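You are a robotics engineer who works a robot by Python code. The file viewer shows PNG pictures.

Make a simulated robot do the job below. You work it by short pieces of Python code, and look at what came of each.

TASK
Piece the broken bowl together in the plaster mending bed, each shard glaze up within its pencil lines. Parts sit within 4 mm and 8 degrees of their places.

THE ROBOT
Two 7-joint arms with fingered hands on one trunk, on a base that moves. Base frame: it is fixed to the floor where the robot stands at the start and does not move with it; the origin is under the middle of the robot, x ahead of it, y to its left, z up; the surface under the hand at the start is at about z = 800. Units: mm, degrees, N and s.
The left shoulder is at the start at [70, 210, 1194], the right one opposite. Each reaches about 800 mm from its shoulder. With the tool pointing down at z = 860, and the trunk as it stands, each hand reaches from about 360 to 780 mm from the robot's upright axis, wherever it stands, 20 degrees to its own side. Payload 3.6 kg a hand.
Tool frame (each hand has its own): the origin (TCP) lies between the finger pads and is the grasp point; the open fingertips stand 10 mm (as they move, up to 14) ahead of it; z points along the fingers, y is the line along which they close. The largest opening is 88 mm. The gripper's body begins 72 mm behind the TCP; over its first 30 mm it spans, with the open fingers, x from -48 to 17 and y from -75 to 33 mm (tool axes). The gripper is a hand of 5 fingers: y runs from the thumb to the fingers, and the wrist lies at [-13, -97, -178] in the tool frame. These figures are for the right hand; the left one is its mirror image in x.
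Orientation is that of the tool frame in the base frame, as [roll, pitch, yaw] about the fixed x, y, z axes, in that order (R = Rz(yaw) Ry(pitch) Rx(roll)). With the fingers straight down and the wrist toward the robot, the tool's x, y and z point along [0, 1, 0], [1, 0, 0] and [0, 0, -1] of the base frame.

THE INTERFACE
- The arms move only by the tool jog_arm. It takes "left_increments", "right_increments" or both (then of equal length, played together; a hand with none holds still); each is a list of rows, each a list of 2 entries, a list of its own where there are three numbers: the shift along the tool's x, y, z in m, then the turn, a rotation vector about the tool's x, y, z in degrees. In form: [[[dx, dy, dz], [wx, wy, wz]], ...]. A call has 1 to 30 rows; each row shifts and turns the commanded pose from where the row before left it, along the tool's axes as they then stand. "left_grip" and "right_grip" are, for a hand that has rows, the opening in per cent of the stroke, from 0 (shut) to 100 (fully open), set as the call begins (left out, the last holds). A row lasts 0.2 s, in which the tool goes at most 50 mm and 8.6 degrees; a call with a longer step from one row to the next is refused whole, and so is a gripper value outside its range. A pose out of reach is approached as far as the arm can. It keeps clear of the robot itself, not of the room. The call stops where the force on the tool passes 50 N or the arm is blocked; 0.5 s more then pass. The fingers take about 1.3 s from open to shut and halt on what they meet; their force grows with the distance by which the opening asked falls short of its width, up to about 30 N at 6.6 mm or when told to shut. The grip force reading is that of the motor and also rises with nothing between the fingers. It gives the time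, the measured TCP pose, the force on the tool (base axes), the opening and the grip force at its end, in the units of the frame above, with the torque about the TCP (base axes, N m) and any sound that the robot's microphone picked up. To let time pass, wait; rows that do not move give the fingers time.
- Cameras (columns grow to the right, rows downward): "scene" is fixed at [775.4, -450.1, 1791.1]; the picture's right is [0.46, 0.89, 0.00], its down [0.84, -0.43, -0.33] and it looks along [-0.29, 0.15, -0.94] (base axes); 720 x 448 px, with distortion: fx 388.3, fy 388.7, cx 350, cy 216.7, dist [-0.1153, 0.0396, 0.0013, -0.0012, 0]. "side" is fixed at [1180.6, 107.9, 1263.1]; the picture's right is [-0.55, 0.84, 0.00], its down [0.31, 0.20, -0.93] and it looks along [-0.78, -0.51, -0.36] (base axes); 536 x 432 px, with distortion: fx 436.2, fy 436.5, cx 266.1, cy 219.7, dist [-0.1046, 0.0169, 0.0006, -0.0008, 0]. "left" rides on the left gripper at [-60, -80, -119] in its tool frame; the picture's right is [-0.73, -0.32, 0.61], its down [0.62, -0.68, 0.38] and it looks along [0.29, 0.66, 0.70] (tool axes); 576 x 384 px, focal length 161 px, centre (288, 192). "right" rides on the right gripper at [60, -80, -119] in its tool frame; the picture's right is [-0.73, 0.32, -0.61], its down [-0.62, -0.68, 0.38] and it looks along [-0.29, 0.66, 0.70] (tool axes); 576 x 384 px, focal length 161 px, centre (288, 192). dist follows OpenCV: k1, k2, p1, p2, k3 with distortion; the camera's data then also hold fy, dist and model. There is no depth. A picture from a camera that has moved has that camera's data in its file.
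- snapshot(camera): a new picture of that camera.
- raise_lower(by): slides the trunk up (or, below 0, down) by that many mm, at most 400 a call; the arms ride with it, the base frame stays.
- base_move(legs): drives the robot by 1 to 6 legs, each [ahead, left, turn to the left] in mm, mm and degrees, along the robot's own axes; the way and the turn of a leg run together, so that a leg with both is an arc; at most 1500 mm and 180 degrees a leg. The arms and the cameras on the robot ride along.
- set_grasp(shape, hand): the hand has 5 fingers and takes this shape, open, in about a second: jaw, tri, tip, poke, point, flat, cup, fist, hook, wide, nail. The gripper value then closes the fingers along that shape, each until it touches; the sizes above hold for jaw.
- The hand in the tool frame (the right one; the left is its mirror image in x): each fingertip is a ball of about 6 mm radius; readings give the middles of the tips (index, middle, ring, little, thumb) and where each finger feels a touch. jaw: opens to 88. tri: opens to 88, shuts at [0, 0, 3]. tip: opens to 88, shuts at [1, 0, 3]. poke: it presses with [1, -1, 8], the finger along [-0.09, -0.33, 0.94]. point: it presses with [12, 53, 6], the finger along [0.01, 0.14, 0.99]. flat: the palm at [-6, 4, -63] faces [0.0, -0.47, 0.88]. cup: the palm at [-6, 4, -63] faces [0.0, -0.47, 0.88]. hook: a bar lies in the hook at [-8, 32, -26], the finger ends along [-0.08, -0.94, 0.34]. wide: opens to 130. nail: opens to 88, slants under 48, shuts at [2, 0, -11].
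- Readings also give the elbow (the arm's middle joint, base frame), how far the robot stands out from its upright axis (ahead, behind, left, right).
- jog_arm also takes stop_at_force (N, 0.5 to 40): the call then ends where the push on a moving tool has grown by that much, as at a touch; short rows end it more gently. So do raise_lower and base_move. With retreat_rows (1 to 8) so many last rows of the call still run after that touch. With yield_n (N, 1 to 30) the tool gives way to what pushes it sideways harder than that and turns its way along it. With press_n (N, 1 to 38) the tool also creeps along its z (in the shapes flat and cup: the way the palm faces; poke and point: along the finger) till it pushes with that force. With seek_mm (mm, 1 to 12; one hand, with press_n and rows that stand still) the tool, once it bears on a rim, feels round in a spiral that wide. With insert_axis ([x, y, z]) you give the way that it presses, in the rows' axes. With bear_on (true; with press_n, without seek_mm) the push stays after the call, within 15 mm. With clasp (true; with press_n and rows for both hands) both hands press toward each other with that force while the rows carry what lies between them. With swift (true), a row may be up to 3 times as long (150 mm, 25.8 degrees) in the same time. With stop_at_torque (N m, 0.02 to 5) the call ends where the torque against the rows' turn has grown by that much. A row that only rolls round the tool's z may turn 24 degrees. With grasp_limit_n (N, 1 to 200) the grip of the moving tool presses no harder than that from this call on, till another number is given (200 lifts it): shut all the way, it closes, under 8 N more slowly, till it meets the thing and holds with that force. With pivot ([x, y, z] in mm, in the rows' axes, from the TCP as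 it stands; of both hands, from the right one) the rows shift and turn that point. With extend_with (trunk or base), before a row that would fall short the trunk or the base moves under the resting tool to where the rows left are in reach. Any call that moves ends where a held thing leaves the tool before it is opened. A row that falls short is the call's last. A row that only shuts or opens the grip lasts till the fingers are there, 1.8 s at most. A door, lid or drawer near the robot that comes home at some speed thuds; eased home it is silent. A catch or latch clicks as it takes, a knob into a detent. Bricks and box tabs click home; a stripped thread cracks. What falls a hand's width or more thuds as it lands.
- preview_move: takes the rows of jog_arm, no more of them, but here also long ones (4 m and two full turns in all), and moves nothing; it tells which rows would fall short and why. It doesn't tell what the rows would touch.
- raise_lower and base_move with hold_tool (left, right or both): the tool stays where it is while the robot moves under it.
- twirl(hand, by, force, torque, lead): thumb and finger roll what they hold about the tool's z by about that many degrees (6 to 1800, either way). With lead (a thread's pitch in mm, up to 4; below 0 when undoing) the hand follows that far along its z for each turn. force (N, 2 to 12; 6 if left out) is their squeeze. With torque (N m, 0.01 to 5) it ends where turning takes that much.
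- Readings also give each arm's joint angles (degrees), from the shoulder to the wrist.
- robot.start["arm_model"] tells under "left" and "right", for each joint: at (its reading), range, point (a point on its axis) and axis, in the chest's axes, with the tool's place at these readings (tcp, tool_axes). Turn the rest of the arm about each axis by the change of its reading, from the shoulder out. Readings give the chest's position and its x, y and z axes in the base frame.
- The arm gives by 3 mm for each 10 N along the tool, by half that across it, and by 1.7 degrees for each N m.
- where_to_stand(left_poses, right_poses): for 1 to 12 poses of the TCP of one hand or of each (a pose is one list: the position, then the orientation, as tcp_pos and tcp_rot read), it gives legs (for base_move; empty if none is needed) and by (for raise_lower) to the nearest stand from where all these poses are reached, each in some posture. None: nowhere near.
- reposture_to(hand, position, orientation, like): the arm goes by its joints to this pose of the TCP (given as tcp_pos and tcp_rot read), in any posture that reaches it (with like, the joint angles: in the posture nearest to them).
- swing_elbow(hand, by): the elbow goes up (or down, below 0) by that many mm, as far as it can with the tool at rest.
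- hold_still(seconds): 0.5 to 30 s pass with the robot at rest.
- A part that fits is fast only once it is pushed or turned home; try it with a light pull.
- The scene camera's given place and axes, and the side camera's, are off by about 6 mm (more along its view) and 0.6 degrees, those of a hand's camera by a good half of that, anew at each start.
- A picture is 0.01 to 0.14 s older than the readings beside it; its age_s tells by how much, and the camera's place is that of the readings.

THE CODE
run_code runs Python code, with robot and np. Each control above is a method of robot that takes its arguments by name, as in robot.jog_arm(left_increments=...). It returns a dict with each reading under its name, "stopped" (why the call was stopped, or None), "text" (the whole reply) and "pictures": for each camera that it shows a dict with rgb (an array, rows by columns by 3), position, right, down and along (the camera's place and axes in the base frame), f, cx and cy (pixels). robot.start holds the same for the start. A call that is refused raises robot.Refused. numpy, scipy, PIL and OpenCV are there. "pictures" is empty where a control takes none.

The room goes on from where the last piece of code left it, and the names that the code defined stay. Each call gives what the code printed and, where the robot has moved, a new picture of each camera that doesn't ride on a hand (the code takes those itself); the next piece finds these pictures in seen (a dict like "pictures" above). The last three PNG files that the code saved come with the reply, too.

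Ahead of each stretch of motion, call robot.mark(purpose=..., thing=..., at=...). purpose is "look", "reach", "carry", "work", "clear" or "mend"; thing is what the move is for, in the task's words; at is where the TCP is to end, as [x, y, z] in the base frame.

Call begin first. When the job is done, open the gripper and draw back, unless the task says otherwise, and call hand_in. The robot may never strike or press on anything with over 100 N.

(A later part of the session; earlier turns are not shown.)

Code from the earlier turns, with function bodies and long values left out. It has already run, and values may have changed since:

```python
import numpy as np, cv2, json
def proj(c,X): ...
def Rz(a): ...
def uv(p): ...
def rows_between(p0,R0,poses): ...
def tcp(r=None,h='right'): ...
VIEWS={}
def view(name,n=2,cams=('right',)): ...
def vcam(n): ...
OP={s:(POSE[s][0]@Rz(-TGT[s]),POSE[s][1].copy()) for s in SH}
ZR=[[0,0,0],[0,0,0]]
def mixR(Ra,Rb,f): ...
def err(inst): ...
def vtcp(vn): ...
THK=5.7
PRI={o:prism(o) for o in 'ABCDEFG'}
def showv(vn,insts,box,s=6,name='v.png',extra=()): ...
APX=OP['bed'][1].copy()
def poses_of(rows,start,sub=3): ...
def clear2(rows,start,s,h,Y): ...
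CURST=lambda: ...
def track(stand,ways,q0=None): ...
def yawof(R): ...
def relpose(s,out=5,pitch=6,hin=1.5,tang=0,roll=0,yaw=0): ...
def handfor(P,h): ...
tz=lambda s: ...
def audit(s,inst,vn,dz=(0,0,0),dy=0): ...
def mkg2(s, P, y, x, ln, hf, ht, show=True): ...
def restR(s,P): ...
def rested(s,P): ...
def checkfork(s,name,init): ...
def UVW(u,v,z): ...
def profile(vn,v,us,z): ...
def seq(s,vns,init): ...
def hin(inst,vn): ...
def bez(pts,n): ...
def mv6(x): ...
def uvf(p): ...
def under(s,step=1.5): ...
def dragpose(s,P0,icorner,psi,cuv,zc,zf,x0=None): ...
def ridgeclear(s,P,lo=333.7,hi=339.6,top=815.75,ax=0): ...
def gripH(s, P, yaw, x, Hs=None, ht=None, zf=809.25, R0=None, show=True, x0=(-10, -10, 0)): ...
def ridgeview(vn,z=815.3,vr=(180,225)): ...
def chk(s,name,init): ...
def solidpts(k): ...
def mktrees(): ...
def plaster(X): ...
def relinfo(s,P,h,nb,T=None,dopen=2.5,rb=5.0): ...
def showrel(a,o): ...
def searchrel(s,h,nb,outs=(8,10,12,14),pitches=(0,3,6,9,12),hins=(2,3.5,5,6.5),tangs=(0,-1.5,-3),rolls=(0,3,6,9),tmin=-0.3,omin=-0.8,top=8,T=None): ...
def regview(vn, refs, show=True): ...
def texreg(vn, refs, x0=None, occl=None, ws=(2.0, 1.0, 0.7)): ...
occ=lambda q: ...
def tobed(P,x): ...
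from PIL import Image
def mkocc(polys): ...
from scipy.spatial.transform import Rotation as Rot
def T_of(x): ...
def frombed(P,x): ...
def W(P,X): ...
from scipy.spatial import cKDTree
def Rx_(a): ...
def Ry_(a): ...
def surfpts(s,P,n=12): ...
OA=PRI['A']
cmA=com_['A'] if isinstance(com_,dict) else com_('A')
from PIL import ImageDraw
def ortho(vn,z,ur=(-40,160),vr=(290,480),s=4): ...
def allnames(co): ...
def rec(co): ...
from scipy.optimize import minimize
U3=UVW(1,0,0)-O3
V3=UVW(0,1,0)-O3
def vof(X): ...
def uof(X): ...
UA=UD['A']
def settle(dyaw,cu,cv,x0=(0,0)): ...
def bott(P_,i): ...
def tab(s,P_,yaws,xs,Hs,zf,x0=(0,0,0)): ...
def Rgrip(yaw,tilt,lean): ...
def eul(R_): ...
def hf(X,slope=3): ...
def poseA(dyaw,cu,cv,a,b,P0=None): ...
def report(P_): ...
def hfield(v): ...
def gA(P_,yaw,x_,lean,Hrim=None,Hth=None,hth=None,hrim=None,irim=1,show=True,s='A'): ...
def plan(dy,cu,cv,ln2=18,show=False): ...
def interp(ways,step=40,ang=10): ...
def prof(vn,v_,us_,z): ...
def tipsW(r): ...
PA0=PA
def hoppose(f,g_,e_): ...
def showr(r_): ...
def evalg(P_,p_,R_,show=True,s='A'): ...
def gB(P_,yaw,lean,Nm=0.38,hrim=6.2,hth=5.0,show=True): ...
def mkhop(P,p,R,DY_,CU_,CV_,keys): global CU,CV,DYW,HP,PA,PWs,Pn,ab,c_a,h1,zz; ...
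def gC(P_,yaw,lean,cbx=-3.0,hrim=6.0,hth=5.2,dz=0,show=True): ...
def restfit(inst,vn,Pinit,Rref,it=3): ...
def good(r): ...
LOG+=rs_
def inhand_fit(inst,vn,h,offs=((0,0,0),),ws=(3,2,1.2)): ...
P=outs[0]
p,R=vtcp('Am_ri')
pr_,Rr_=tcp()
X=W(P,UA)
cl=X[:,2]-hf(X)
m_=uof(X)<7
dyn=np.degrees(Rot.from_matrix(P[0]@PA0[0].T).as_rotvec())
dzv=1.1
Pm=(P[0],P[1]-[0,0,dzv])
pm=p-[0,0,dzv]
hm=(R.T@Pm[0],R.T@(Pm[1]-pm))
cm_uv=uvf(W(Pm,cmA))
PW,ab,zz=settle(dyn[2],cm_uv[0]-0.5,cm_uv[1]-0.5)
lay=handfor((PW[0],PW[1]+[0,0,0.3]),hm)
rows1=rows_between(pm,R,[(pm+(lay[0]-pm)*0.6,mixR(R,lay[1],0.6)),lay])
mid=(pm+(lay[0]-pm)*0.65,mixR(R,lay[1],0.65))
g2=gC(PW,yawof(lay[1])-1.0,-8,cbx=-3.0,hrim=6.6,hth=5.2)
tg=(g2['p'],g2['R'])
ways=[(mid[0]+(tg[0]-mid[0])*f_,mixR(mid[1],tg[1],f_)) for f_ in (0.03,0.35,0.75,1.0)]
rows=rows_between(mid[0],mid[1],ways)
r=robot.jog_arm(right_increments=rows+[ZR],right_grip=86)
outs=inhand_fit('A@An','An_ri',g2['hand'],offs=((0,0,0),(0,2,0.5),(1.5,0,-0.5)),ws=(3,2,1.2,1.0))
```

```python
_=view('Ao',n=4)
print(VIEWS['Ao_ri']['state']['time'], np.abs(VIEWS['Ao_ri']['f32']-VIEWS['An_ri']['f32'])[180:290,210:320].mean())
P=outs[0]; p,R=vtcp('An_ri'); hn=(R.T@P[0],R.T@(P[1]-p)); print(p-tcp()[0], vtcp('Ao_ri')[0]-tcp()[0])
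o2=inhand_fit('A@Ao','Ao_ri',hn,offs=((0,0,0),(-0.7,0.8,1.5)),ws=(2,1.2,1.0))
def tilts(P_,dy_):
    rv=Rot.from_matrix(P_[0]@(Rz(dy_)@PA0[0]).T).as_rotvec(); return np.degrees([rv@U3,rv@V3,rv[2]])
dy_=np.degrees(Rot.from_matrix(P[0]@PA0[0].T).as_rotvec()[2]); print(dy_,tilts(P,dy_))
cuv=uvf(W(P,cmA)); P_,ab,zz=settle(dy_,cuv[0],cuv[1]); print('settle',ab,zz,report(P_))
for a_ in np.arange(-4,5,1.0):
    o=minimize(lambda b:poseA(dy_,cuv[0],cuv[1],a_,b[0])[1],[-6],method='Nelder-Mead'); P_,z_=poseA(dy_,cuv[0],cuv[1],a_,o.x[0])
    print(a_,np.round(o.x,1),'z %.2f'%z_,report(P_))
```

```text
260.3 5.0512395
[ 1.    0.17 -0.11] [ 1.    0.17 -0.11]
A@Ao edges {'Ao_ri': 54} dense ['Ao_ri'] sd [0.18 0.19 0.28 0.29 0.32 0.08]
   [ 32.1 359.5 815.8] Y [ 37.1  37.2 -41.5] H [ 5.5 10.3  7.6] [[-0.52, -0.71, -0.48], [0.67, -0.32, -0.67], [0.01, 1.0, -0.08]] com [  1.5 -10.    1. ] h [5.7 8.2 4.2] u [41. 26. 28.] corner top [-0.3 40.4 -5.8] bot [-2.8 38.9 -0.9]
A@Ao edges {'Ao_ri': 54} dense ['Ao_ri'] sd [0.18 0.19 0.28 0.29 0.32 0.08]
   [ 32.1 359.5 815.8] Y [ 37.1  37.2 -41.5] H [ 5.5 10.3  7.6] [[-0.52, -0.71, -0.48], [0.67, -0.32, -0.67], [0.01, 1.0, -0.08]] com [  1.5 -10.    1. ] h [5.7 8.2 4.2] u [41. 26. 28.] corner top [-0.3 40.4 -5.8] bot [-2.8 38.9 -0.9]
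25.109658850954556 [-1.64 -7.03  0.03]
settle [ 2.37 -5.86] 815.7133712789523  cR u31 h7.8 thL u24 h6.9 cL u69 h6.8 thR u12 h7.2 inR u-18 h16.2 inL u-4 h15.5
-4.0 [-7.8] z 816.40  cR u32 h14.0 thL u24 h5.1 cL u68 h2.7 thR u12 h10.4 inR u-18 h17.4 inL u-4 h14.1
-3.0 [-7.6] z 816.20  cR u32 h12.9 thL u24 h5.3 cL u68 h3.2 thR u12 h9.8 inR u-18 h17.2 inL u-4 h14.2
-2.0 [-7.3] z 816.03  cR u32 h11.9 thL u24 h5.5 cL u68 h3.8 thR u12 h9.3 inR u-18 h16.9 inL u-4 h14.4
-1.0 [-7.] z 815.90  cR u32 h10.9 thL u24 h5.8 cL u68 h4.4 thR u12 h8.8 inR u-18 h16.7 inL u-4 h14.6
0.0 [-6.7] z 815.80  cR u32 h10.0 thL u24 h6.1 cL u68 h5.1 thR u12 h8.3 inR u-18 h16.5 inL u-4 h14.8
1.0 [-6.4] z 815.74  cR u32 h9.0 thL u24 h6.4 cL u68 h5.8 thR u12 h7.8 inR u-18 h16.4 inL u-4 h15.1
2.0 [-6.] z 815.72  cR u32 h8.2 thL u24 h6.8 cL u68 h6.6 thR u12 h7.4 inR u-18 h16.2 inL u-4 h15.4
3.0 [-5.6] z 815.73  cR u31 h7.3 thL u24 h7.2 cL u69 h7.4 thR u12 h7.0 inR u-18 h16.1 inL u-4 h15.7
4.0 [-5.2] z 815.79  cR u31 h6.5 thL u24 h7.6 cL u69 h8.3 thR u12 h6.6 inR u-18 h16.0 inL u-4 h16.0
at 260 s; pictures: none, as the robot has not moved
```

```python
robot.mark(purpose='reach',thing='last shard (A): thumb under its raised edge',at=[float(v) for v in tcp()[0]])
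# thumb 0.4 mm down, fork 0.6 mm up, while closing
r=robot.jog_arm(right_increments=[[[0,0,-0.0001],[-0.7,0,0]],ZR],right_grip=61,grasp_limit_n=3.5); LOG.append(r); cur=r; showr(r); print(tipsW(r)[0][:,2])
if r['right_finger_force']<2:
    r=robot.jog_arm(right_increments=[ZR]); LOG.append(r); cur=r; showr(r)
_=view('Ap',n=3)
outs=inhand_fit('A@Ap','Ap_ri',hn,offs=((0,1,0),(1,3,0.7)),ws=(3,2,1.2,1.0))
showv('Ap_ri',['A@Ap'],(200,170,340,310),s=8,name='v.png')
```

```text
261.4 None [272.2, -464.3, 818.1] [176.9, 8.3, -13.2] w 65.0 ff 3.5 F [0.7, 0.6, 0.2] [[7.8, 38.4, 4.1], [-8.8, 36.8, 4.0], [-0.3, -39.5, 1.9]] [[5.3, 35.7, -1.7], [-3.9, 35.2, 1.0], None, None, [0.8, -37.7, 5.1]] []
[814.98 817.39 814.15]
A@Ap edges {'Ap_ri': 52} dense ['Ap_ri'] sd [0.16 0.17 0.24 0.23 0.31 0.07]
   [ 31.1 359.1 816.2] Y [ 36.5  32.7 -41.3] H [ 7.3 10.6  7.4] [[-0.38, -0.62, -0.68], [0.5, -0.3, -0.81], [0.02, 1.0, -0.05]] com [ 1.7 -9.9  0.6] h [6.  8.3 4.1] u [40. 24. 27.] corner top [ 0.5 40.4 -7.3] bot [-2.  39.1 -2.4]
A@Ap edges {'Ap_ri': 52} dense ['Ap_ri'] sd [0.16 0.17 0.27 0.25 0.3  0.07]
   [ 31.1 359.  816.3] Y [ 36.4  32.6 -41.3] H [ 7.3 10.5  7.5] [[-0.38, -0.62, -0.69], [0.5, -0.3, -0.81], [0.02, 1.0, -0.07]] com [ 1.7 -9.9  0.5] h [6.  8.3 4.1] u [40. 24. 27.] corner top [ 0.5 40.4 -7.3] bot [-2.  39.1 -2.4]
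at 261 s; pictures: scene, side, v.png
```

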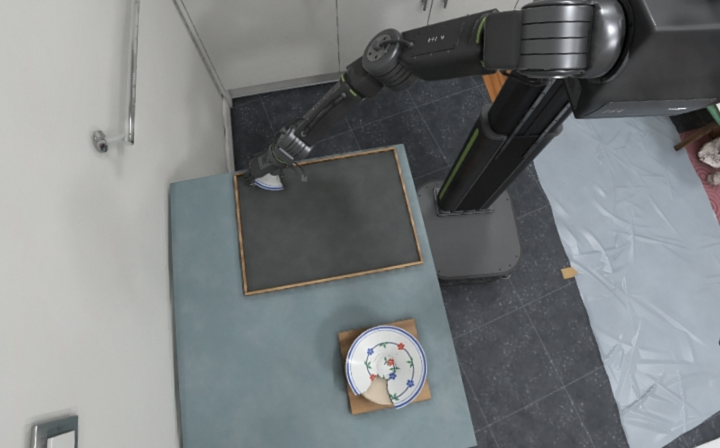

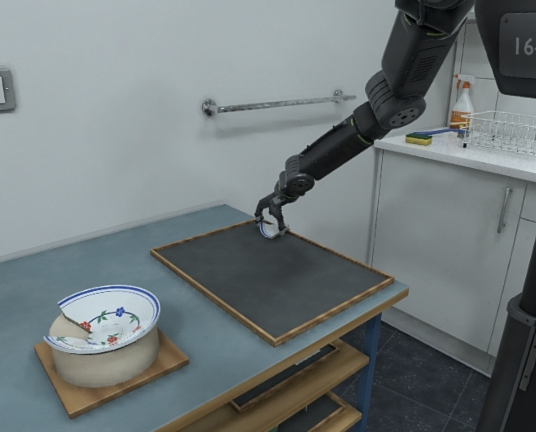

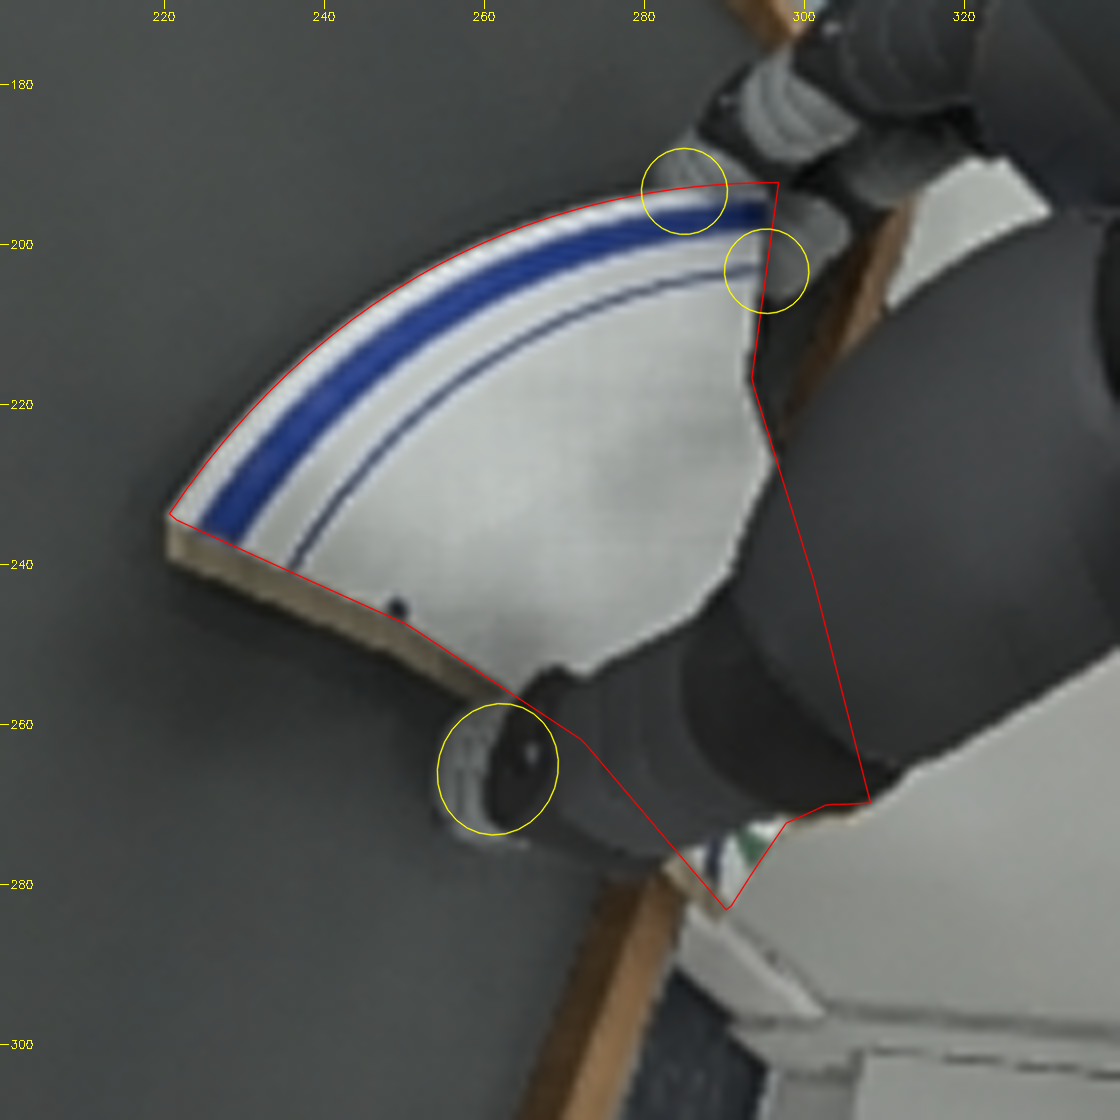

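```python
P=outs[0]; p,R=vtcp('Ap_ri'); pr_,Rr_=tcp(); print(p-pr_)
hA=(R.T@P[0],R.T@(P[1]-p))
TA=np.array([[7.7,38.4,3.8],[-7.9,36.5,3.5],[0,-39.8,2.5]])
o=searchrel('A',hA,['E','C'],outs=(10,12,14),pitches=(0,3,6),hins=(3.5,5,6.5,8),tangs=(0,-1.5),rolls=(6,9,12,15),T=TA,top=8)
for key in ((12,0,6.5,-1.5,12),(12,3,5,-1.5,9)):
    Prel=relpose('A',*key); hrel=handfor(Prel,hA); print(key,np.round(hrel[0],1),np.round(eul(hrel[1]),1),np.round(uvf(hrel[0])))
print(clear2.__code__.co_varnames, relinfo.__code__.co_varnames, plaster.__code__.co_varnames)
```

```text
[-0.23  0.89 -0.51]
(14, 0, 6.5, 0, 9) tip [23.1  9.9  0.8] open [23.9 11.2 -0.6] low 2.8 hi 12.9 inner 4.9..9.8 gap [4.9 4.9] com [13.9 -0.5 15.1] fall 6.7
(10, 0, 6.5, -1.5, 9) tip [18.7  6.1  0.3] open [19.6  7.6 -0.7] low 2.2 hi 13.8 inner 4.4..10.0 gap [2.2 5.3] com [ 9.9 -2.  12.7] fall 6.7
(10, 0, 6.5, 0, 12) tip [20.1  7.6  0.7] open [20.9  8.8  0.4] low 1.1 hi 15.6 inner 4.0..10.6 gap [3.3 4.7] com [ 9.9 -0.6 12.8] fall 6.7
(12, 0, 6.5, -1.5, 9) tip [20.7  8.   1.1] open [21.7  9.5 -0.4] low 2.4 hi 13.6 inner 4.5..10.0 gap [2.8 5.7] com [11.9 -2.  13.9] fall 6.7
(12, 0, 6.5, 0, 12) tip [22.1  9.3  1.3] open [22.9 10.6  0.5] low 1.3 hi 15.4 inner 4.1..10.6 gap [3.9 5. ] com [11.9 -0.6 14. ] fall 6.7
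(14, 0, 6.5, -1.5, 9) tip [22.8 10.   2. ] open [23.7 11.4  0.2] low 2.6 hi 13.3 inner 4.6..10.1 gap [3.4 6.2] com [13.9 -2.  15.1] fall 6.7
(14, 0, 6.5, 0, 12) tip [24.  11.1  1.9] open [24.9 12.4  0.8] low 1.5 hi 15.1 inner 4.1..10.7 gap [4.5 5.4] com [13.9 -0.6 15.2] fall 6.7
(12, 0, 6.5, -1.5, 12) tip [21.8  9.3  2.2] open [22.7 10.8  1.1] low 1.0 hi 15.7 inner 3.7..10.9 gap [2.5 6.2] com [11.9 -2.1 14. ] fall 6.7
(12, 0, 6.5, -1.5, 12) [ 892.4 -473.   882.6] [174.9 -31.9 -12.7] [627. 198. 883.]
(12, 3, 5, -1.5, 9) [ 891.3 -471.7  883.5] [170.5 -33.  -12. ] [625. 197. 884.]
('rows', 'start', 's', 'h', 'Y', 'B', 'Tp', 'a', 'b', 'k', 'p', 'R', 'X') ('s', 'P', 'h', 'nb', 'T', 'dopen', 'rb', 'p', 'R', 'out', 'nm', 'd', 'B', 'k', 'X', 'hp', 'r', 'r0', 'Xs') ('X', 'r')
at 261 s; pictures: none, as the robot has not moved
```

```python
Prel=relpose('A',12,0,6.5,-0.8,10.5); hrel=handfor(Prel,hA); hov=(hrel[0]+[0,0,11],hrel[1])
pm=(p+pr_)/2
KB={k:cKDTree(surfpts(k,OP[k+'@b'],n=30)) for k in 'FCGBED'}
ptsA=np.vstack([UA[::3],OA[::6]])
def bedclear(Ps_):
    X=W(Ps_,ptsA); d=min(KB[k].query(X)[0].min() for k in KB)
    rel=X-APX; r_=np.hypot(rel[:,0],rel[:,1]); m=r_<80
    dp=(rel[m,2]-r_[m]*np.tan(np.radians(31.3))+THK*0).min() if m.any() else 99
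    return d,dp
def tipclear(p_,R_):
    B=TA@R_.T+p_; return min(KB[k].query(B)[0].min() for k in KB)-6
u0,v0=uv(pm); u1,v1=uv(hov[0])
# path parameter s in 0..1 along the ground line, with its own height and turn profile
prog=np.array([0.012,0.06,0.135,0.215,0.295,0.375,0.455,0.535,0.615,0.695,0.772,0.848,0.92,0.972,0.995,1.0])
zs=np.interp(prog,[0,0.012,0.06,0.135,0.3,0.55,0.72,0.85,0.92,0.972,0.995,1.0],[pm[2],pm[2]+8,pm[2]+17,pm[2]+26,pm[2]+44,905,932,938,932,917,903,hov[0][2]])
fr_=np.clip((prog-0.1)/0.82,0,1)
ways=[(np.r_[(pm+(hov[0]-pm)*s_)[:2],z_],mixR(R,hov[1],f_)) for s_,z_,f_ in zip(prog,zs,fr_)]
carry=rows_between(pm,R,ways)
print([round(float(np.linalg.norm(r_[0]))*1e3,1) for r_ in carry],[round(float(np.linalg.norm(r_[1])),1) for r_ in carry])
for p_,R_ in poses_of(carry,(pm,R),sub=2):
    Ps_=(R_@hA[0],p_+R_@hA[1]); X=W(Ps_,UA)
    print(np.round(uvf(p_)),'tray %.1f'%((X[:,2]-hf(X)).min()),'bed',np.round(bedclear(Ps_),1),'tips %.1f'%tipclear(p_,R_))
print(robot.preview_move(right_increments=carry)['text'][:300])
w_,mg,qa,qb=track(CURST(),ways+[hrel],cur['right_joint angles']); print(w_,mg,qa,qb)
```

```text
[10.9, 31.1, 47.4, 50.4, 50.4, 51.5, 51.6, 51.6, 51.3, 51.3, 48.2, 47.3, 45.1, 35.6, 20.0, 9.7] [0.0, 0.0, 1.7, 3.9, 3.9, 3.9, 3.9, 3.9, 3.9, 3.9, 3.7, 3.7, 3.5, 0.0, 0.0, 0.0]
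[ 34. 368. 822.] tray 4.1 bed [434.6  99. ] tips 470.4
[ 38. 367. 826.] tray 8.5 bed [430.4  99. ] tips 466.2
[ 52. 363. 830.] tray 13.0 bed [415.1  99. ] tips 450.8
[ 66. 359. 835.] tray 17.5 bed [399.8  99. ] tips 435.5
[ 89. 353. 839.] tray 22.5 bed [376.1  99. ] tips 411.8
[111. 346. 844.] tray 27.5 bed [352.5  99. ] tips 388.2
[135. 339. 848.] tray 33.0 bed [327.3  99. ] tips 362.9
[159. 332. 853.] tray 38.4 bed [302.2  99. ] tips 337.6
[183. 325. 857.] tray 41.4 bed [277.2  99. ] tips 312.4
[206. 318. 861.] tray 44.5 bed [252.3  99. ] tips 287.1
[230. 312. 868.] tray 50.0 bed [227.4  99. ] tips 261.8
[254. 305. 875.] tray 55.4 bed [202.9  99. ] tips 236.5
[278. 298. 882.] tray 61.0 bed [178.5  99. ] tips 211.3
[302. 291. 889.] tray 66.6 bed [154.7  99. ] tips 186.3
[326. 284. 896.] tray 72.1 bed [131.6  99. ] tips 161.4
[350. 277. 902.] tray 77.1 bed [109.3  99. ] tips 136.9
[373. 270. 909.] tray 76.3 bed [88.2 99. ] tips 112.8
[397. 263. 915.] tray 93.5 bed [70.2 99. ] tips 89.6
[421. 256. 922.] tray 98.3 bed [57.9 99. ] tips 68.1
[445. 249. 928.] tray 103.2 bed [53.1 99. ] tips 50.2
[468. 243. 931.] tray 104.9 bed [45.3 69.7] tips 37.7
[491. 236. 934.] tray 106.7 bed [35.3 60.7] tips 36.4
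[514. 230. 936.] tray 107.1 bed [27.  46.6] tips 45.2
[536. 223. 938.] tray 107.6 bed [24.4 37.9] tips 48.0
[558. 217. 935.] tray 103.4 bed [29.8 40.5] tips 41.2
[579. 211. 932.] tray 99.2 bed [35.8 47.6] tips 36.8
[595. 206. 924.] tray 91.7 bed [34.6 46.2] tips 29.1
[610. 202. 917.] tray 84.2 bed [28.6 38.6] tips 22.1
[617. 200. 910.] tray 77.2 bed [21.8 30.9] tips 16.0
[624. 198. 903.] tray 70.2 bed [15.5 22.6] tips 11.5
[626. 197. 898.] tray 65.6 bed [11.4 17.7] tips 9.2
[627. 197. 894.] tray 61.0 bed [ 7.7 12.6] tips 8.3
every row is in reach
right fingertips at the last pose, as now bent (base frame): [[892.0, -508.0, 900.0], [879.0, -504.0, 892.0], [855.0, -449.0, 925.0], [845.0, -445.0, 924.0], [906.0, -431.0, 890.0]]
[0.] [24.49] [[-41.51  33.51  36.74  53.11  18.72 -21.06  50.57]] [[ 18.63  11.53  18.32  56.28 -34.47 -36.68  93.44]]
at 261 s; pictures: scene, side
```

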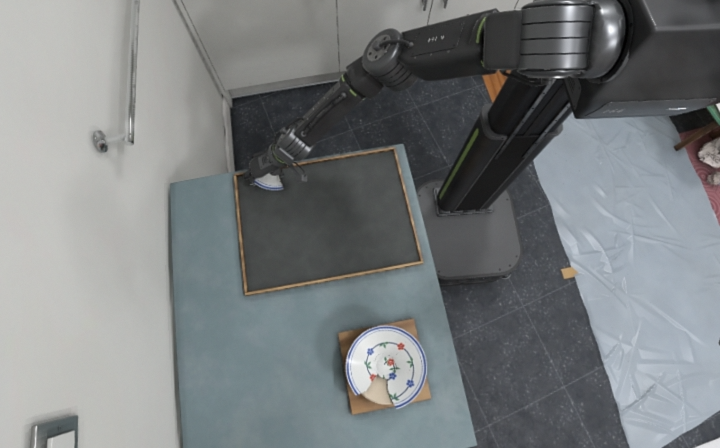

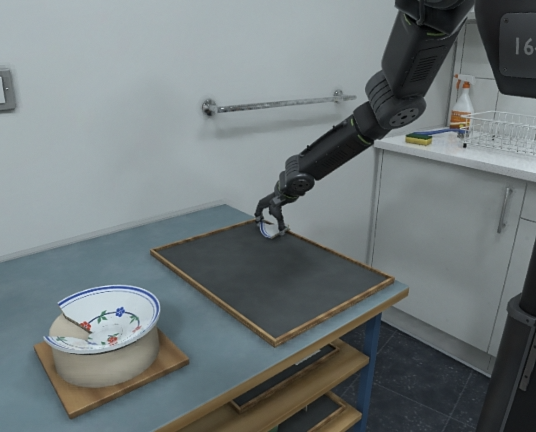

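```python
sg=np.linspace(0,1,4001)
zc_=np.interp(sg,[0,0.012,0.06,0.135,0.3,0.55,0.72,0.85,0.92,0.972,0.995,1.0],[pm[2],pm[2]+8,pm[2]+16,pm[2]+23,pm[2]+38,895,924,932,927,914,902,hov[0][2]])
C_=np.c_[pm[0]+(hov[0][0]-pm[0])*sg,pm[1]+(hov[0][1]-pm[1])*sg,zc_]
L_=np.r_[0,np.cumsum(np.linalg.norm(np.diff(C_,axis=0),axis=1))]; print(L_[-1])
st_=np.array([12,34]+[49.5]*11+[39,22,9.]); st_=st_*min(1,L_[-1]/st_.sum()); print(st_.sum())
if st_.sum()<L_[-1]-0.01:
    ex=L_[-1]-st_.sum(); st_[[0,1,-3,-2,-1]]+=ex*np.array([0.1,0.3,0.3,0.2,0.1])
ss=np.interp(np.cumsum(st_),L_,sg); ss[-1]=1
ways=[(np.array([np.interp(s_,sg,C_[:,j]) for j in range(3)]),mixR(R,hov[1],float(np.clip((s_-0.1)/0.82,0,1)))) for s_ in ss]
carry=rows_between(pm,R,ways); ln_=[round(float(np.linalg.norm(r_[0]))*1e3,1) for r_ in carry]; print(ln_)
mc=min(min(bedclear((R_@hA[0],p_+R_@hA[1]))) for p_,R_ in poses_of(carry,(pm,R),sub=2)[:-4]); print('min clear before the end',mc)
pvw=robot.preview_move(right_increments=carry)['text']; assert pvw.startswith('every row') and max(ln_)<49.95 and mc>14
robot.mark(purpose='carry',thing='last shard (A) to its gap in the mending bed',at=[float(v) for v in hov[0]])
r=robot.jog_arm(right_increments=carry); LOG.append(r); cur=r; showr(r)
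_=view('Aq',n=3,cams=('right','side'))
Image.fromarray(VIEWS['Aq_ri']['rgb']).crop((170,150,420,384)).resize((1250,1170),Image.LANCZOS).save('a.png')
```

```text
649.0636189647488
649.0636189647489
[11.7, 33.4, 48.6, 48.6, 48.6, 48.6, 48.6, 48.6, 48.6, 48.6, 48.5, 48.6, 48.4, 38.1, 21.5, 8.8]
min clear before the end 18.408036414000083
265.1 None [894.0, -470.2, 897.1] [173.4, -31.0, -12.6] w 61.9 ff 3.7 F [0.3, 0.1, -0.5] [[8.7, 38.2, 1.8], [-7.8, 36.2, 2.9], [0.1, -38.9, 1.6]] [[5.2, 36.2, -4.2], [-4.2, 35.3, 1.8], None, None, [-0.4, -34.2, 4.1]] []
at 265 s; pictures: scene, side, a.png
```

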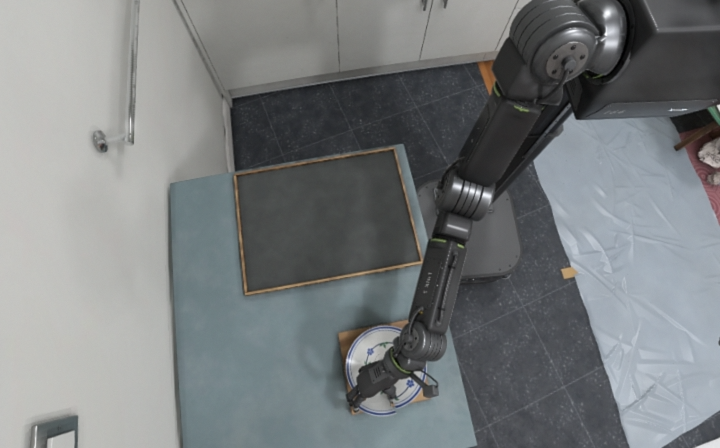

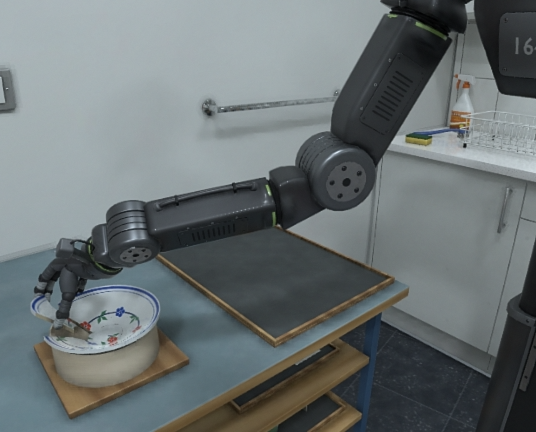

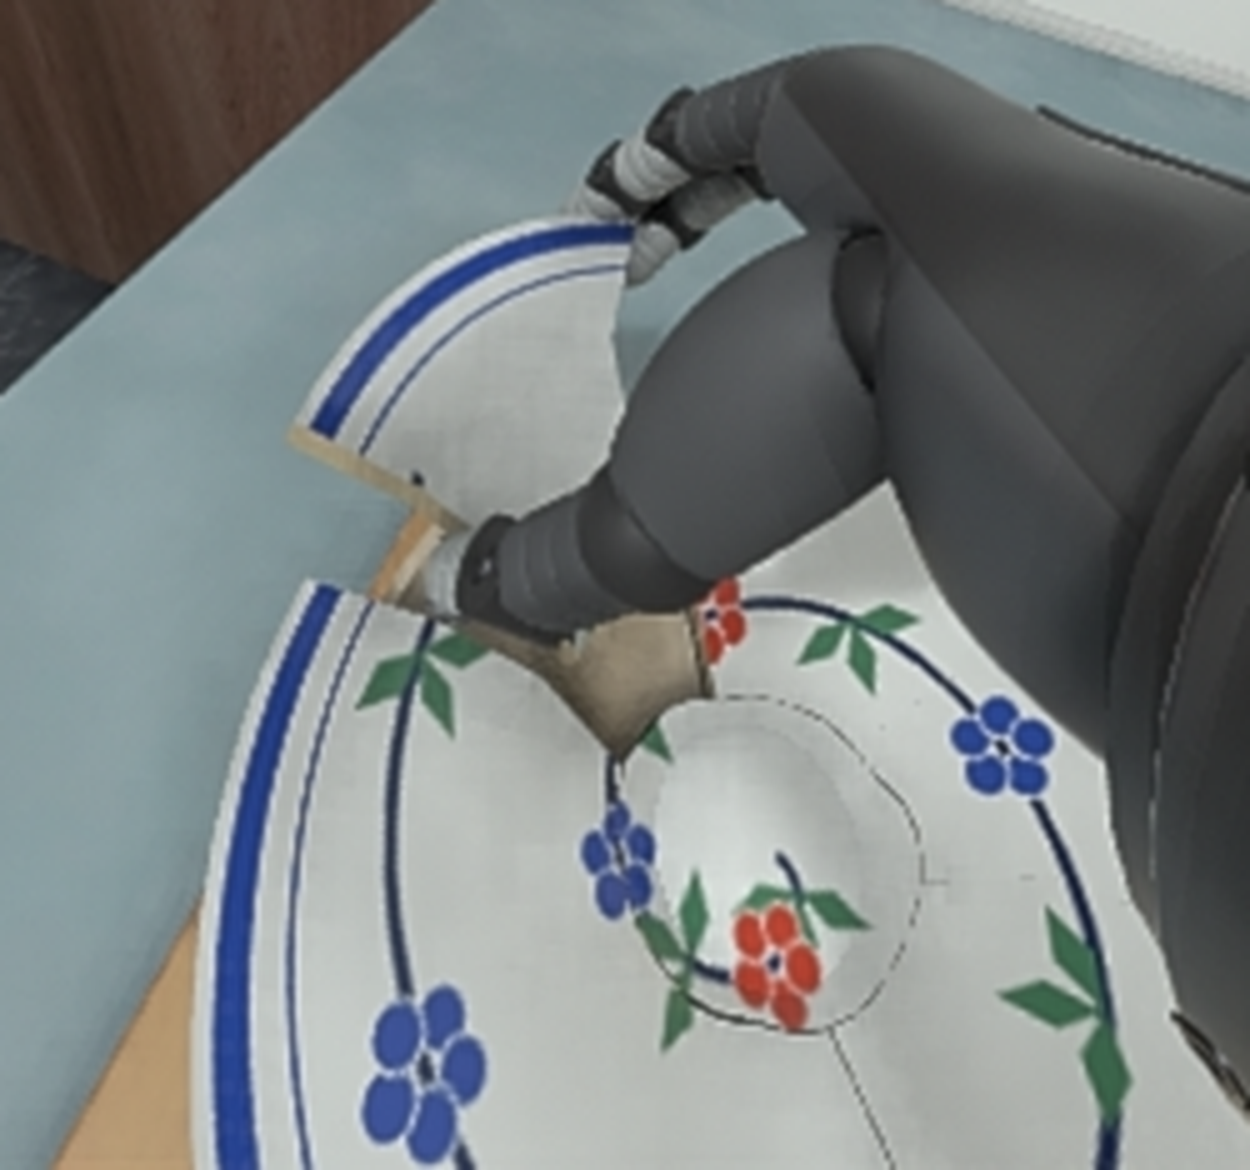

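```python
p,R=vtcp('Aq_ri'); print(p-tcp()[0])
def hmod(h,rx,ry,d):
    piv=np.array([0,36,-2.]); Rr=Rx_(rx)@Ry_(ry); return (Rr@h[0],Rr@(h[1]-piv)+piv+np.array(d,float))
res=[]
for rx,ry,d in ((0,0,(0,0,0)),(-3,0,(0,0,-1)),(-3,4,(0,0,-1)),(-3,-4,(0,0,-1)),(-4,-8,(0,0,-1)),(-4,8,(0,0,-1))):
    res+=inhand_fit('A@Aq','Aq_ri',hmod(hA,rx,ry,d),ws=(3,2,1.2,1.0))
    h_=(R.T@res[-1][0],R.T@(res[-1][1]-p)); print('      rot in hand',np.round(np.degrees(Rot.from_matrix(h_[0]@hA[0].T).as_rotvec()),1))
```

```text
[ 2.2  -0.57 -1.  ]
A@Aq edges {'Aq_ri': 49} dense ['Aq_ri'] sd [0.14 0.41 0.5  0.38 0.39 0.24]
   [631.9 185.2 895.7] Y [ 33.6  34.4 -40.3] H [10.7  9.7  6.2] [[-0.09, -0.15, -0.98], [0.64, -0.38, -0.67], [0.1, 0.98, 0.17]] com [ 2.2 -9.1  0.7] h [97.4 89.8 87.3] u [639. 626. 630.] corner top [-0.5 41.1 -7.8] bot [-1.7 39.9 -2.4]
      rot in hand [-1.3 14.1 -0.6]
A@Aq edges {'Aq_ri': 49} dense ['Aq_ri'] sd [0.14 0.41 0.5  0.38 0.39 0.24]
   [631.9 185.2 895.7] Y [ 33.6  34.4 -40.3] H [10.7  9.7  6.2] [[-0.09, -0.15, -0.98], [0.64, -0.38, -0.67], [0.1, 0.98, 0.17]] com [ 2.2 -9.1  0.7] h [97.4 89.8 87.3] u [639. 626. 630.] corner top [-0.5 41.1 -7.8] bot [-1.7 39.9 -2.4]
      rot in hand [-1.3 14.1 -0.6]
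A@Aq edges {'Aq_ri': 49} dense ['Aq_ri'] sd [0.14 0.41 0.5  0.38 0.39 0.24]
   [631.9 185.2 895.7] Y [ 33.6  34.4 -40.3] H [10.7  9.7  6.2] [[-0.09, -0.15, -0.98], [0.64, -0.38, -0.67], [0.1, 0.98, 0.17]] com [ 2.2 -9.1  0.7] h [97.4 89.8 87.3] u [639. 626. 630.] corner top [-0.5 41.1 -7.8] bot [-1.7 39.9 -2.4]
      rot in hand [-1.3 14.1 -0.6]
A@Aq edges {'Aq_ri': 49} dense ['Aq_ri'] sd [0.14 0.41 0.5  0.38 0.39 0.24]
   [631.9 185.2 895.7] Y [ 33.6  34.4 -40.3] H [10.7  9.7  6.2] [[-0.1, -0.15, -0.98], [0.64, -0.38, -0.67], [0.1, 0.98, 0.17]] com [ 2.2 -9.1  0.7] h [97.4 89.8 87.3] u [639. 626. 630.] corner top [-0.5 41.1 -7.8] bot [-1.7 39.9 -2.4]
      rot in hand [-1.3 14.1 -0.6]
A@Aq edges {'Aq_ri': 49} dense ['Aq_ri'] sd [0.14 0.41 0.5  0.38 0.39 0.24]
   [631.9 185.2 895.7] Y [ 33.6  34.4 -40.3] H [10.7  9.7  6.2] [[-0.1, -0.15, -0.98], [0.64, -0.38, -0.67], [0.1, 0.98, 0.17]] com [ 2.2 -9.1  0.7] h [97.4 89.8 87.3] u [639. 626. 630.] corner top [-0.5 41.1 -7.8] bot [-1.7 39.9 -2.4]
      rot in hand [-1.3 14.1 -0.6]
A@Aq edges {'Aq_ri': 49} dense ['Aq_ri'] sd [0.14 0.41 0.5  0.38 0.39 0.24]
   [631.9 185.2 895.7] Y [ 33.6  34.4 -40.3] H [10.7  9.7  6.2] [[-0.1, -0.15, -0.98], [0.64, -0.38, -0.67], [0.1, 0.98, 0.17]] com [ 2.2 -9.1  0.7] h [97.4 89.8 87.3] u [639. 626. 630.] corner top [-0.5 41.1 -7.8] bot [-1.7 39.9 -2.4]
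      rot in hand [-1.3 14.1 -0.6]
at 265 s; pictures: none, as the robot has not moved
```

```python
P=res[0]; OP['A@Aq']=P
HP3=[(245,268),(256,255),(228,237),(255,200),(283,190),(290,175),(320,155),(576,150),(576,384),(400,384),(390,300),(350,246),(312,272),(285,282),(255,277)]
occ3=mkocc([HP3])
xr=texreg('Aq_ri',['F','G','C','B','E','D'],occl=occ3); print(xr); x=xr[0]
for k in 'FGCBED': OP[k+'@tmp']=frombed(OP[k+'@b'],x)
showv('Aq_ri',['A@Aq']+[k+'@tmp' for k in 'FGCBED'],(200,170,400,384),s=6,name='v.png')
Pb=tobed(P,x); OP['A@Aqb']=Pb; err('A@Aqb')
hQ=(R.T@P[0],R.T@(P[1]-p)); TQ=np.array([[8.0,38.2,2.6],[-7.8,36.2,3.0],[0,-39.0,2.2]])
print(relinfo('A',Pb,hQ,['E','C'],T=TQ))
vc=vcam('Aq_si'); im=Image.fromarray(VIEWS['Aq_si']['rgb']).crop((15,260,135,370)).resize((1080,990),Image.LANCZOS); d=ImageDraw.Draw(im)
for k,col in (('A@Aqb',(255,0,0)),('C@b',(0,255,0)),('E@b',(0,255,0))):
    q=(proj(vc,W(OP[k],PRI[k[0]][::8]))-[15,260]+0.5)*9; d.line([tuple(a) for a in q],fill=col)
im.save('b.png')
```

```text
(array([-0.3 , -0.19, -0.04, -0.3 , -0.74, -0.3 ]), np.int64(9495), np.float64(893.2756171583658))
A@Aqb offset radial,tangential,z [14.34  2.12 25.93] |d| 29.7 rot about radial,tangential,z [ 13.45 -12.3    8.16]
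{'tip': array([27.61, 11.94,  9.7 ]), 'open': array([28.18, 12.74,  9.23]), 'low': np.float64(3.5865935710558965), 'hi': np.float64(27.874784739981123), 'inner': (np.float64(3.5865935710558965), np.float64(11.925216009553147)), 'gap': [np.float64(10.84194334319399), np.float64(4.219066539943991)], 'com': array([14.48,  2.64, 26.49])}
at 265 s; pictures: v.png, b.png
```

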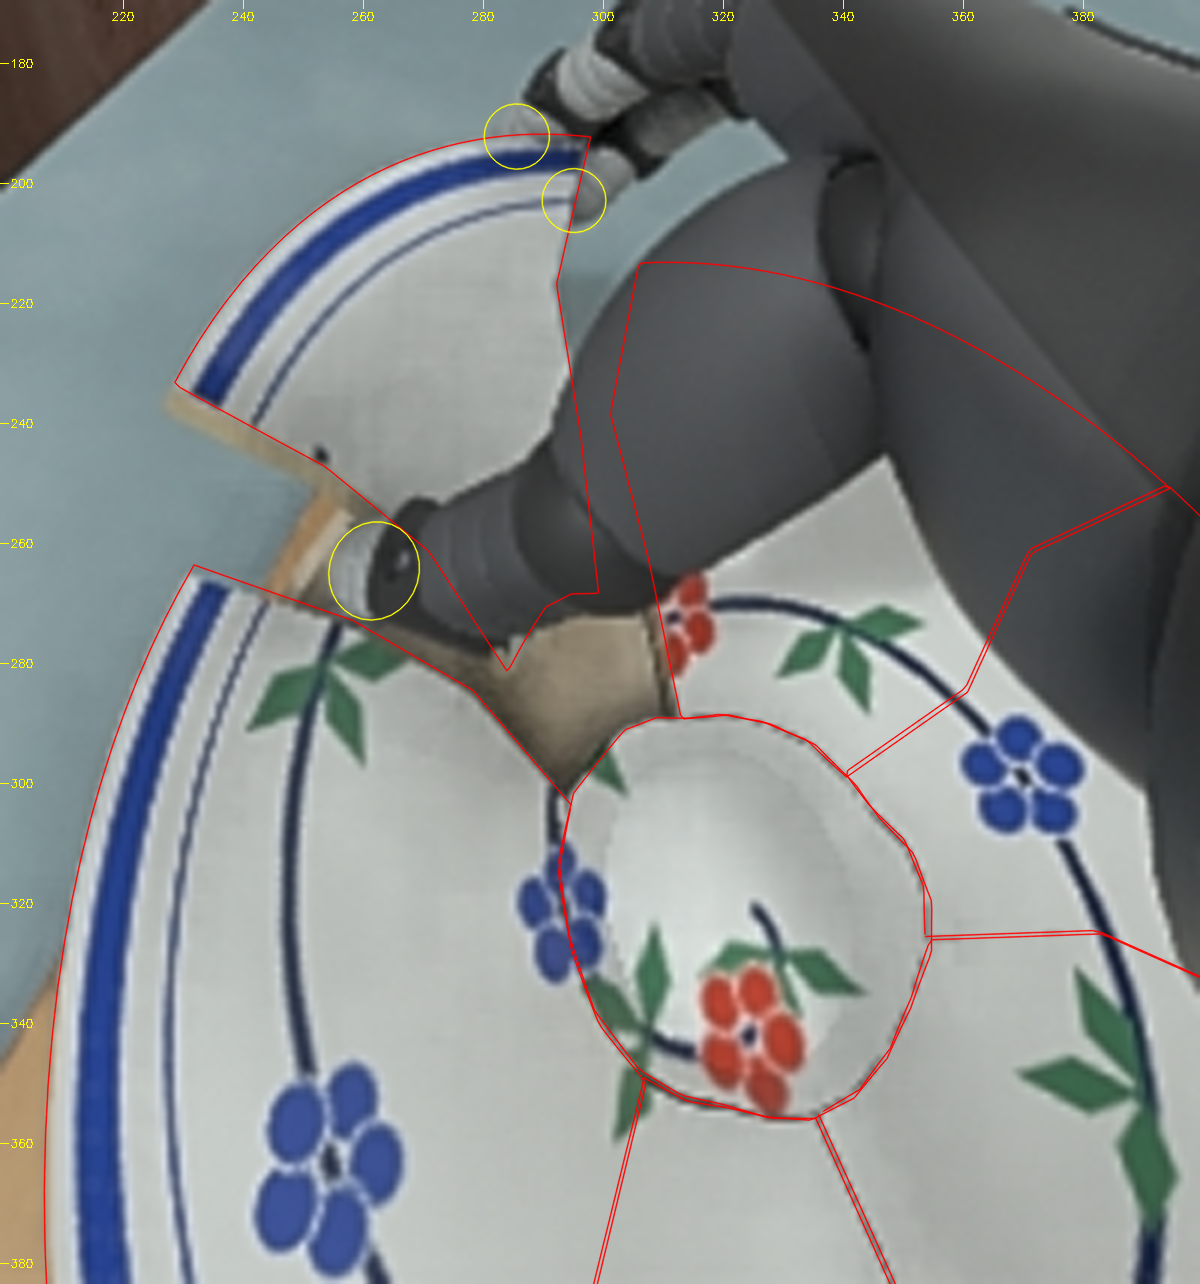

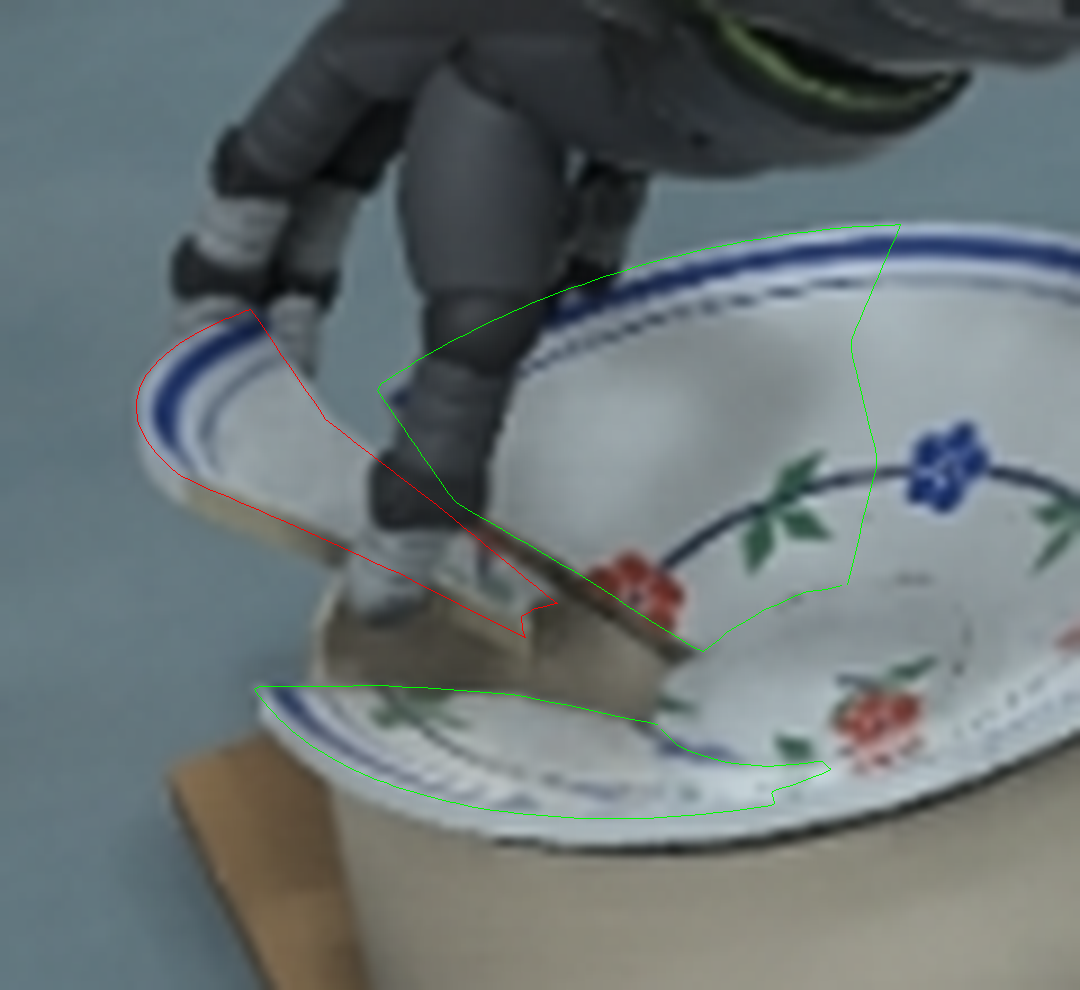

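```python
def hpitch(h,ry):
    piv=np.array([0.5,0,0.5]); Rr=Ry_(ry); return (Rr@h[0],Rr@(h[1]-piv)+piv)
hQ2=hpitch(hQ,3.0)
o=searchrel('A',hQ2,['E','C'],outs=(10,12,13),pitches=(0,3),hins=(3.5,5,6.5),tangs=(0,-1,-2),rolls=(6,9,12),T=TQ,top=8)
Pt=tobed((R,p),x)
for key in ((12,0,6.0,-1.2,9),(12,1,5.5,-1.2,9.5)):
    Prel=relpose('A',*key); hrel=handfor(Prel,hQ2); print(key,np.round(hrel[0]-Pt[1],1),np.round(np.degrees(Rot.from_matrix(Pt[0].T@hrel[1]).as_rotvec()),1)); showrel(key,relinfo('A',Prel,hQ2,['E','C'],T=TQ))
```

```text
(12, 0, 5, 0, 9) tip [20.   5.1  0.3] open [20.7  6.4 -0.5] low 1.2 hi 11.6 inner 3.3..8.2 gap [3.8 3.7] com [11.9 -0.5 12.4] fall 5.2
(13, 0, 5, 0, 9) tip [21.   6.1  0.6] open [21.7  7.4 -0.4] low 1.2 hi 11.6 inner 3.3..8.3 gap [4.1 3.9] com [12.9 -0.5 13. ] fall 5.2
(13, 0, 5, -1, 9) tip [20.8  6.1  1.3] open [21.6  7.6 -0. ] low 1.0 hi 11.8 inner 3.1..8.4 gap [3.2 4.9] com [12.9 -1.5 13. ] fall 5.2
(12, 0, 6.5, 0, 6) tip [19.   3.9  0.2] open [19.7  5.2 -0.7] low 4.1 hi 11.0 inner 5.5..8.8 gap [4. 4.] com [11.9 -0.3 13.9] fall 6.6
(10, 0, 6.5, -1, 6) tip [16.8  1.9  0.2] open [17.5  3.6 -0.6] low 3.7 hi 11.4 inner 5.3..9.0 gap [2.4 4.4] com [ 9.9 -1.3 12.7] fall 6.6
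(13, 0, 6.5, 0, 6) tip [20.   4.9  0.6] open [20.7  6.2 -0.6] low 4.1 hi 10.9 inner 5.6..8.9 gap [4.3 4.2] com [12.9 -0.3 14.5] fall 6.6
(10, 3, 3.5, 0, 9) tip [16.5  1.7 -0.2] open [17.1  3.  -0.4] low 1.9 hi 13.6 inner 2.0..6.9 gap [3.  2.8] com [ 8.5 -0.5 11.6] fall 6.5
(10, 0, 6.5, 0, 9) tip [18.1  3.1  1. ] open [18.8  4.4  0.7] low 2.5 hi 13.4 inner 4.7..9.7 gap [3.6 4.1] com [ 9.9 -0.5 12.7] fall 6.7
(12, 0, 6.0, -1.2, 9) [ -5.1  -1.1 -12.5] [ -0.2 -16.9   1.4]
(12, 0, 6.0, -1.2, 9) tip [19.8  5.1  1.8] open [20.6  6.7  0.7] low 1.9 hi 13.0 inner 4.1..9.5 gap [3.1 5.2] com [11.9 -1.7 13.4] fall 6.2
(12, 1, 5.5, -1.2, 9.5) [ -5.4  -0.8 -12.4] [ -0.2 -15.8   1.3]
(12, 1, 5.5, -1.2, 9.5) tip [19.4  4.9  2. ] open [20.2  6.4  1. ] low 2.0 hi 13.9 inner 3.5..9.2 gap [3.  5.1] com [11.4 -1.7 13.6] fall 6.6
at 265 s; pictures: none, as the robot has not moved
```

```python
Prel=relpose('A',12,0,5.8,-1.0,9); hrel=handfor(Prel,hQ2)
ways=[(Pt[1]+(hrel[0]-Pt[1])*ft,mixR(Pt[0],hrel[1],fq)) for ft,fq in ((0.3,0.45),(0.74,0.87),(1,1))]
rows=rows_between(Pt[1],Pt[0],ways); print(np.round(np.array(rows).reshape(-1,6)*[1e3,1e3,1e3,1,1,1],1))
for k_,(p_,R_) in enumerate(poses_of(rows,(Pt[1],Pt[0]),sub=2)):
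    h_=hpitch(hQ,3.0*(k_+3)/8); ri=relinfo('A',(R_@h_[0],p_+R_@h_[1]),h_,['E','C'],T=TQ); print('low %.1f'%ri['low'],np.round(ri['gap'],1),np.round(ri['tip'],1))
pvw=robot.preview_move(right_increments=rows)['text']; assert pvw.startswith('every row')
robot.mark(purpose='carry',thing='last shard (A) into its gap in the mending bed',at=[float(v) for v in hrel[0]])
r=robot.jog_arm(right_increments=rows); LOG.append(r); cur=r; showr(r)
_=view('Ar',n=3,cams=('right','side'))
p,R=vtcp('Ar_ri')
res=inhand_fit('A@Ar','Ar_ri',hQ2,offs=((0,0,0),),ws=(3,2,1.2,1.0)); P=res[0]
xr=texreg('Ar_ri',['F','G','C','B','E','D'],occl=occ3); print(xr); x=xr[0]
for k in 'FGCBED': OP[k+'@tmp']=frombed(OP[k+'@b'],x)
showv('Ar_ri',['A@Ar']+[k+'@tmp' for k in 'FGCBED'],(200,170,400,384),s=6,name='v.png')
Pb=tobed(P,x); OP['A@Arb']=Pb; err('A@Arb')
hR=(R.T@P[0],R.T@(P[1]-p)); print('rot in hand',np.round(np.degrees(Rot.from_matrix(hR[0]@hQ[0].T).as_rotvec()),1))
showrel('now',relinfo('A',Pb,hR,['E','C'],T=TQ))
def sideview(vn,insts,name='b.png'):
    vc=vcam(vn); im=Image.fromarray(VIEWS[vn]['rgb']).crop((15,260,135,370)).resize((1080,990),Image.LANCZOS); d=ImageDraw.Draw(im)
    for k,col in insts:
        q=(proj(vc,W(OP[k],PRI[k[0]][::8]))-[15,260]+0.5)*9; d.line([tuple(a) for a in q],fill=col)
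    im.save(name)
sideview('Ar_si',(('A@Arb',(255,0,0)),('C@b',(0,255,0)),('E@b',(0,255,0))))
```

```text
[[-3.1  0.3  2.6 -0.1 -7.6  0.7]
 [-4.   0.5  4.5 -0.1 -7.1  0.6]
 [-2.   0.3  2.9 -0.  -2.2  0.2]]
low 4.2 [9.5 4.4] [25.9 10.3  8.4]
low 5.6 [8.  5.1] [24.4  8.8  7.1]
low 5.9 [6.3 5.2] [22.5  7.3  5.2]
low 4.5 [4.8 5.4] [21.   6.1  3.4]
low 3.1 [4.  5.1] [20.3  5.6  2.4]
low 1.8 [3.2 4.9] [19.8  5.1  1.5]
266.1 None [889.7, -470.3, 882.8] [174.4, -14.7, -15.8] w 63.8 ff 3.3 F [-0.7, -0.4, 0.6] [[8.0, 37.0, 3.2], [-7.8, 36.2, 2.9], [0.7, -38.9, 2.7]] [[5.1, 35.9, -3.9], [-3.1, 35.0, 2.2], None, None, [2.4, -34.8, 4.0]] []
A@Ar edges {'Ar_ri': 53} dense ['Ar_ri'] sd [0.13 0.28 0.37 0.23 0.3  0.13]
   [626.9 187.5 882.5] Y [ 29.6  33.2 -40.4] H [11.9  9.5  5.6] [[0.24, 0.24, -0.94], [0.66, -0.37, -0.65], [0.11, 0.96, 0.24]] com [ 3.3 -9.3  0.6] h [81.5 78.2 74.2] u [632. 617. 624.] corner top [-0.4 40.7 -8. ] bot [-1.6 39.5 -2.5]
(array([-0.46,  0.06,  0.09, -0.23, -0.31, -0.32]), np.int64(7079), np.float64(767.2948518100495))
A@Arb offset radial,tangential,z [11.15 -2.18 13.7 ] |d| 17.8 rot about radial,tangential,z [7.31 0.78 3.65]
rot in hand [-0.1  1.2  0.9]
now tip [18.1  3.8  2.5] open [19.   5.6  1.5] low 3.0 hi 13.1 inner 5.6..10.5 gap [2.6 5.4] com [11.1 -1.9 13.6] fall 6.9
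at 266 s; pictures: scene, side, v.png, b.png
```

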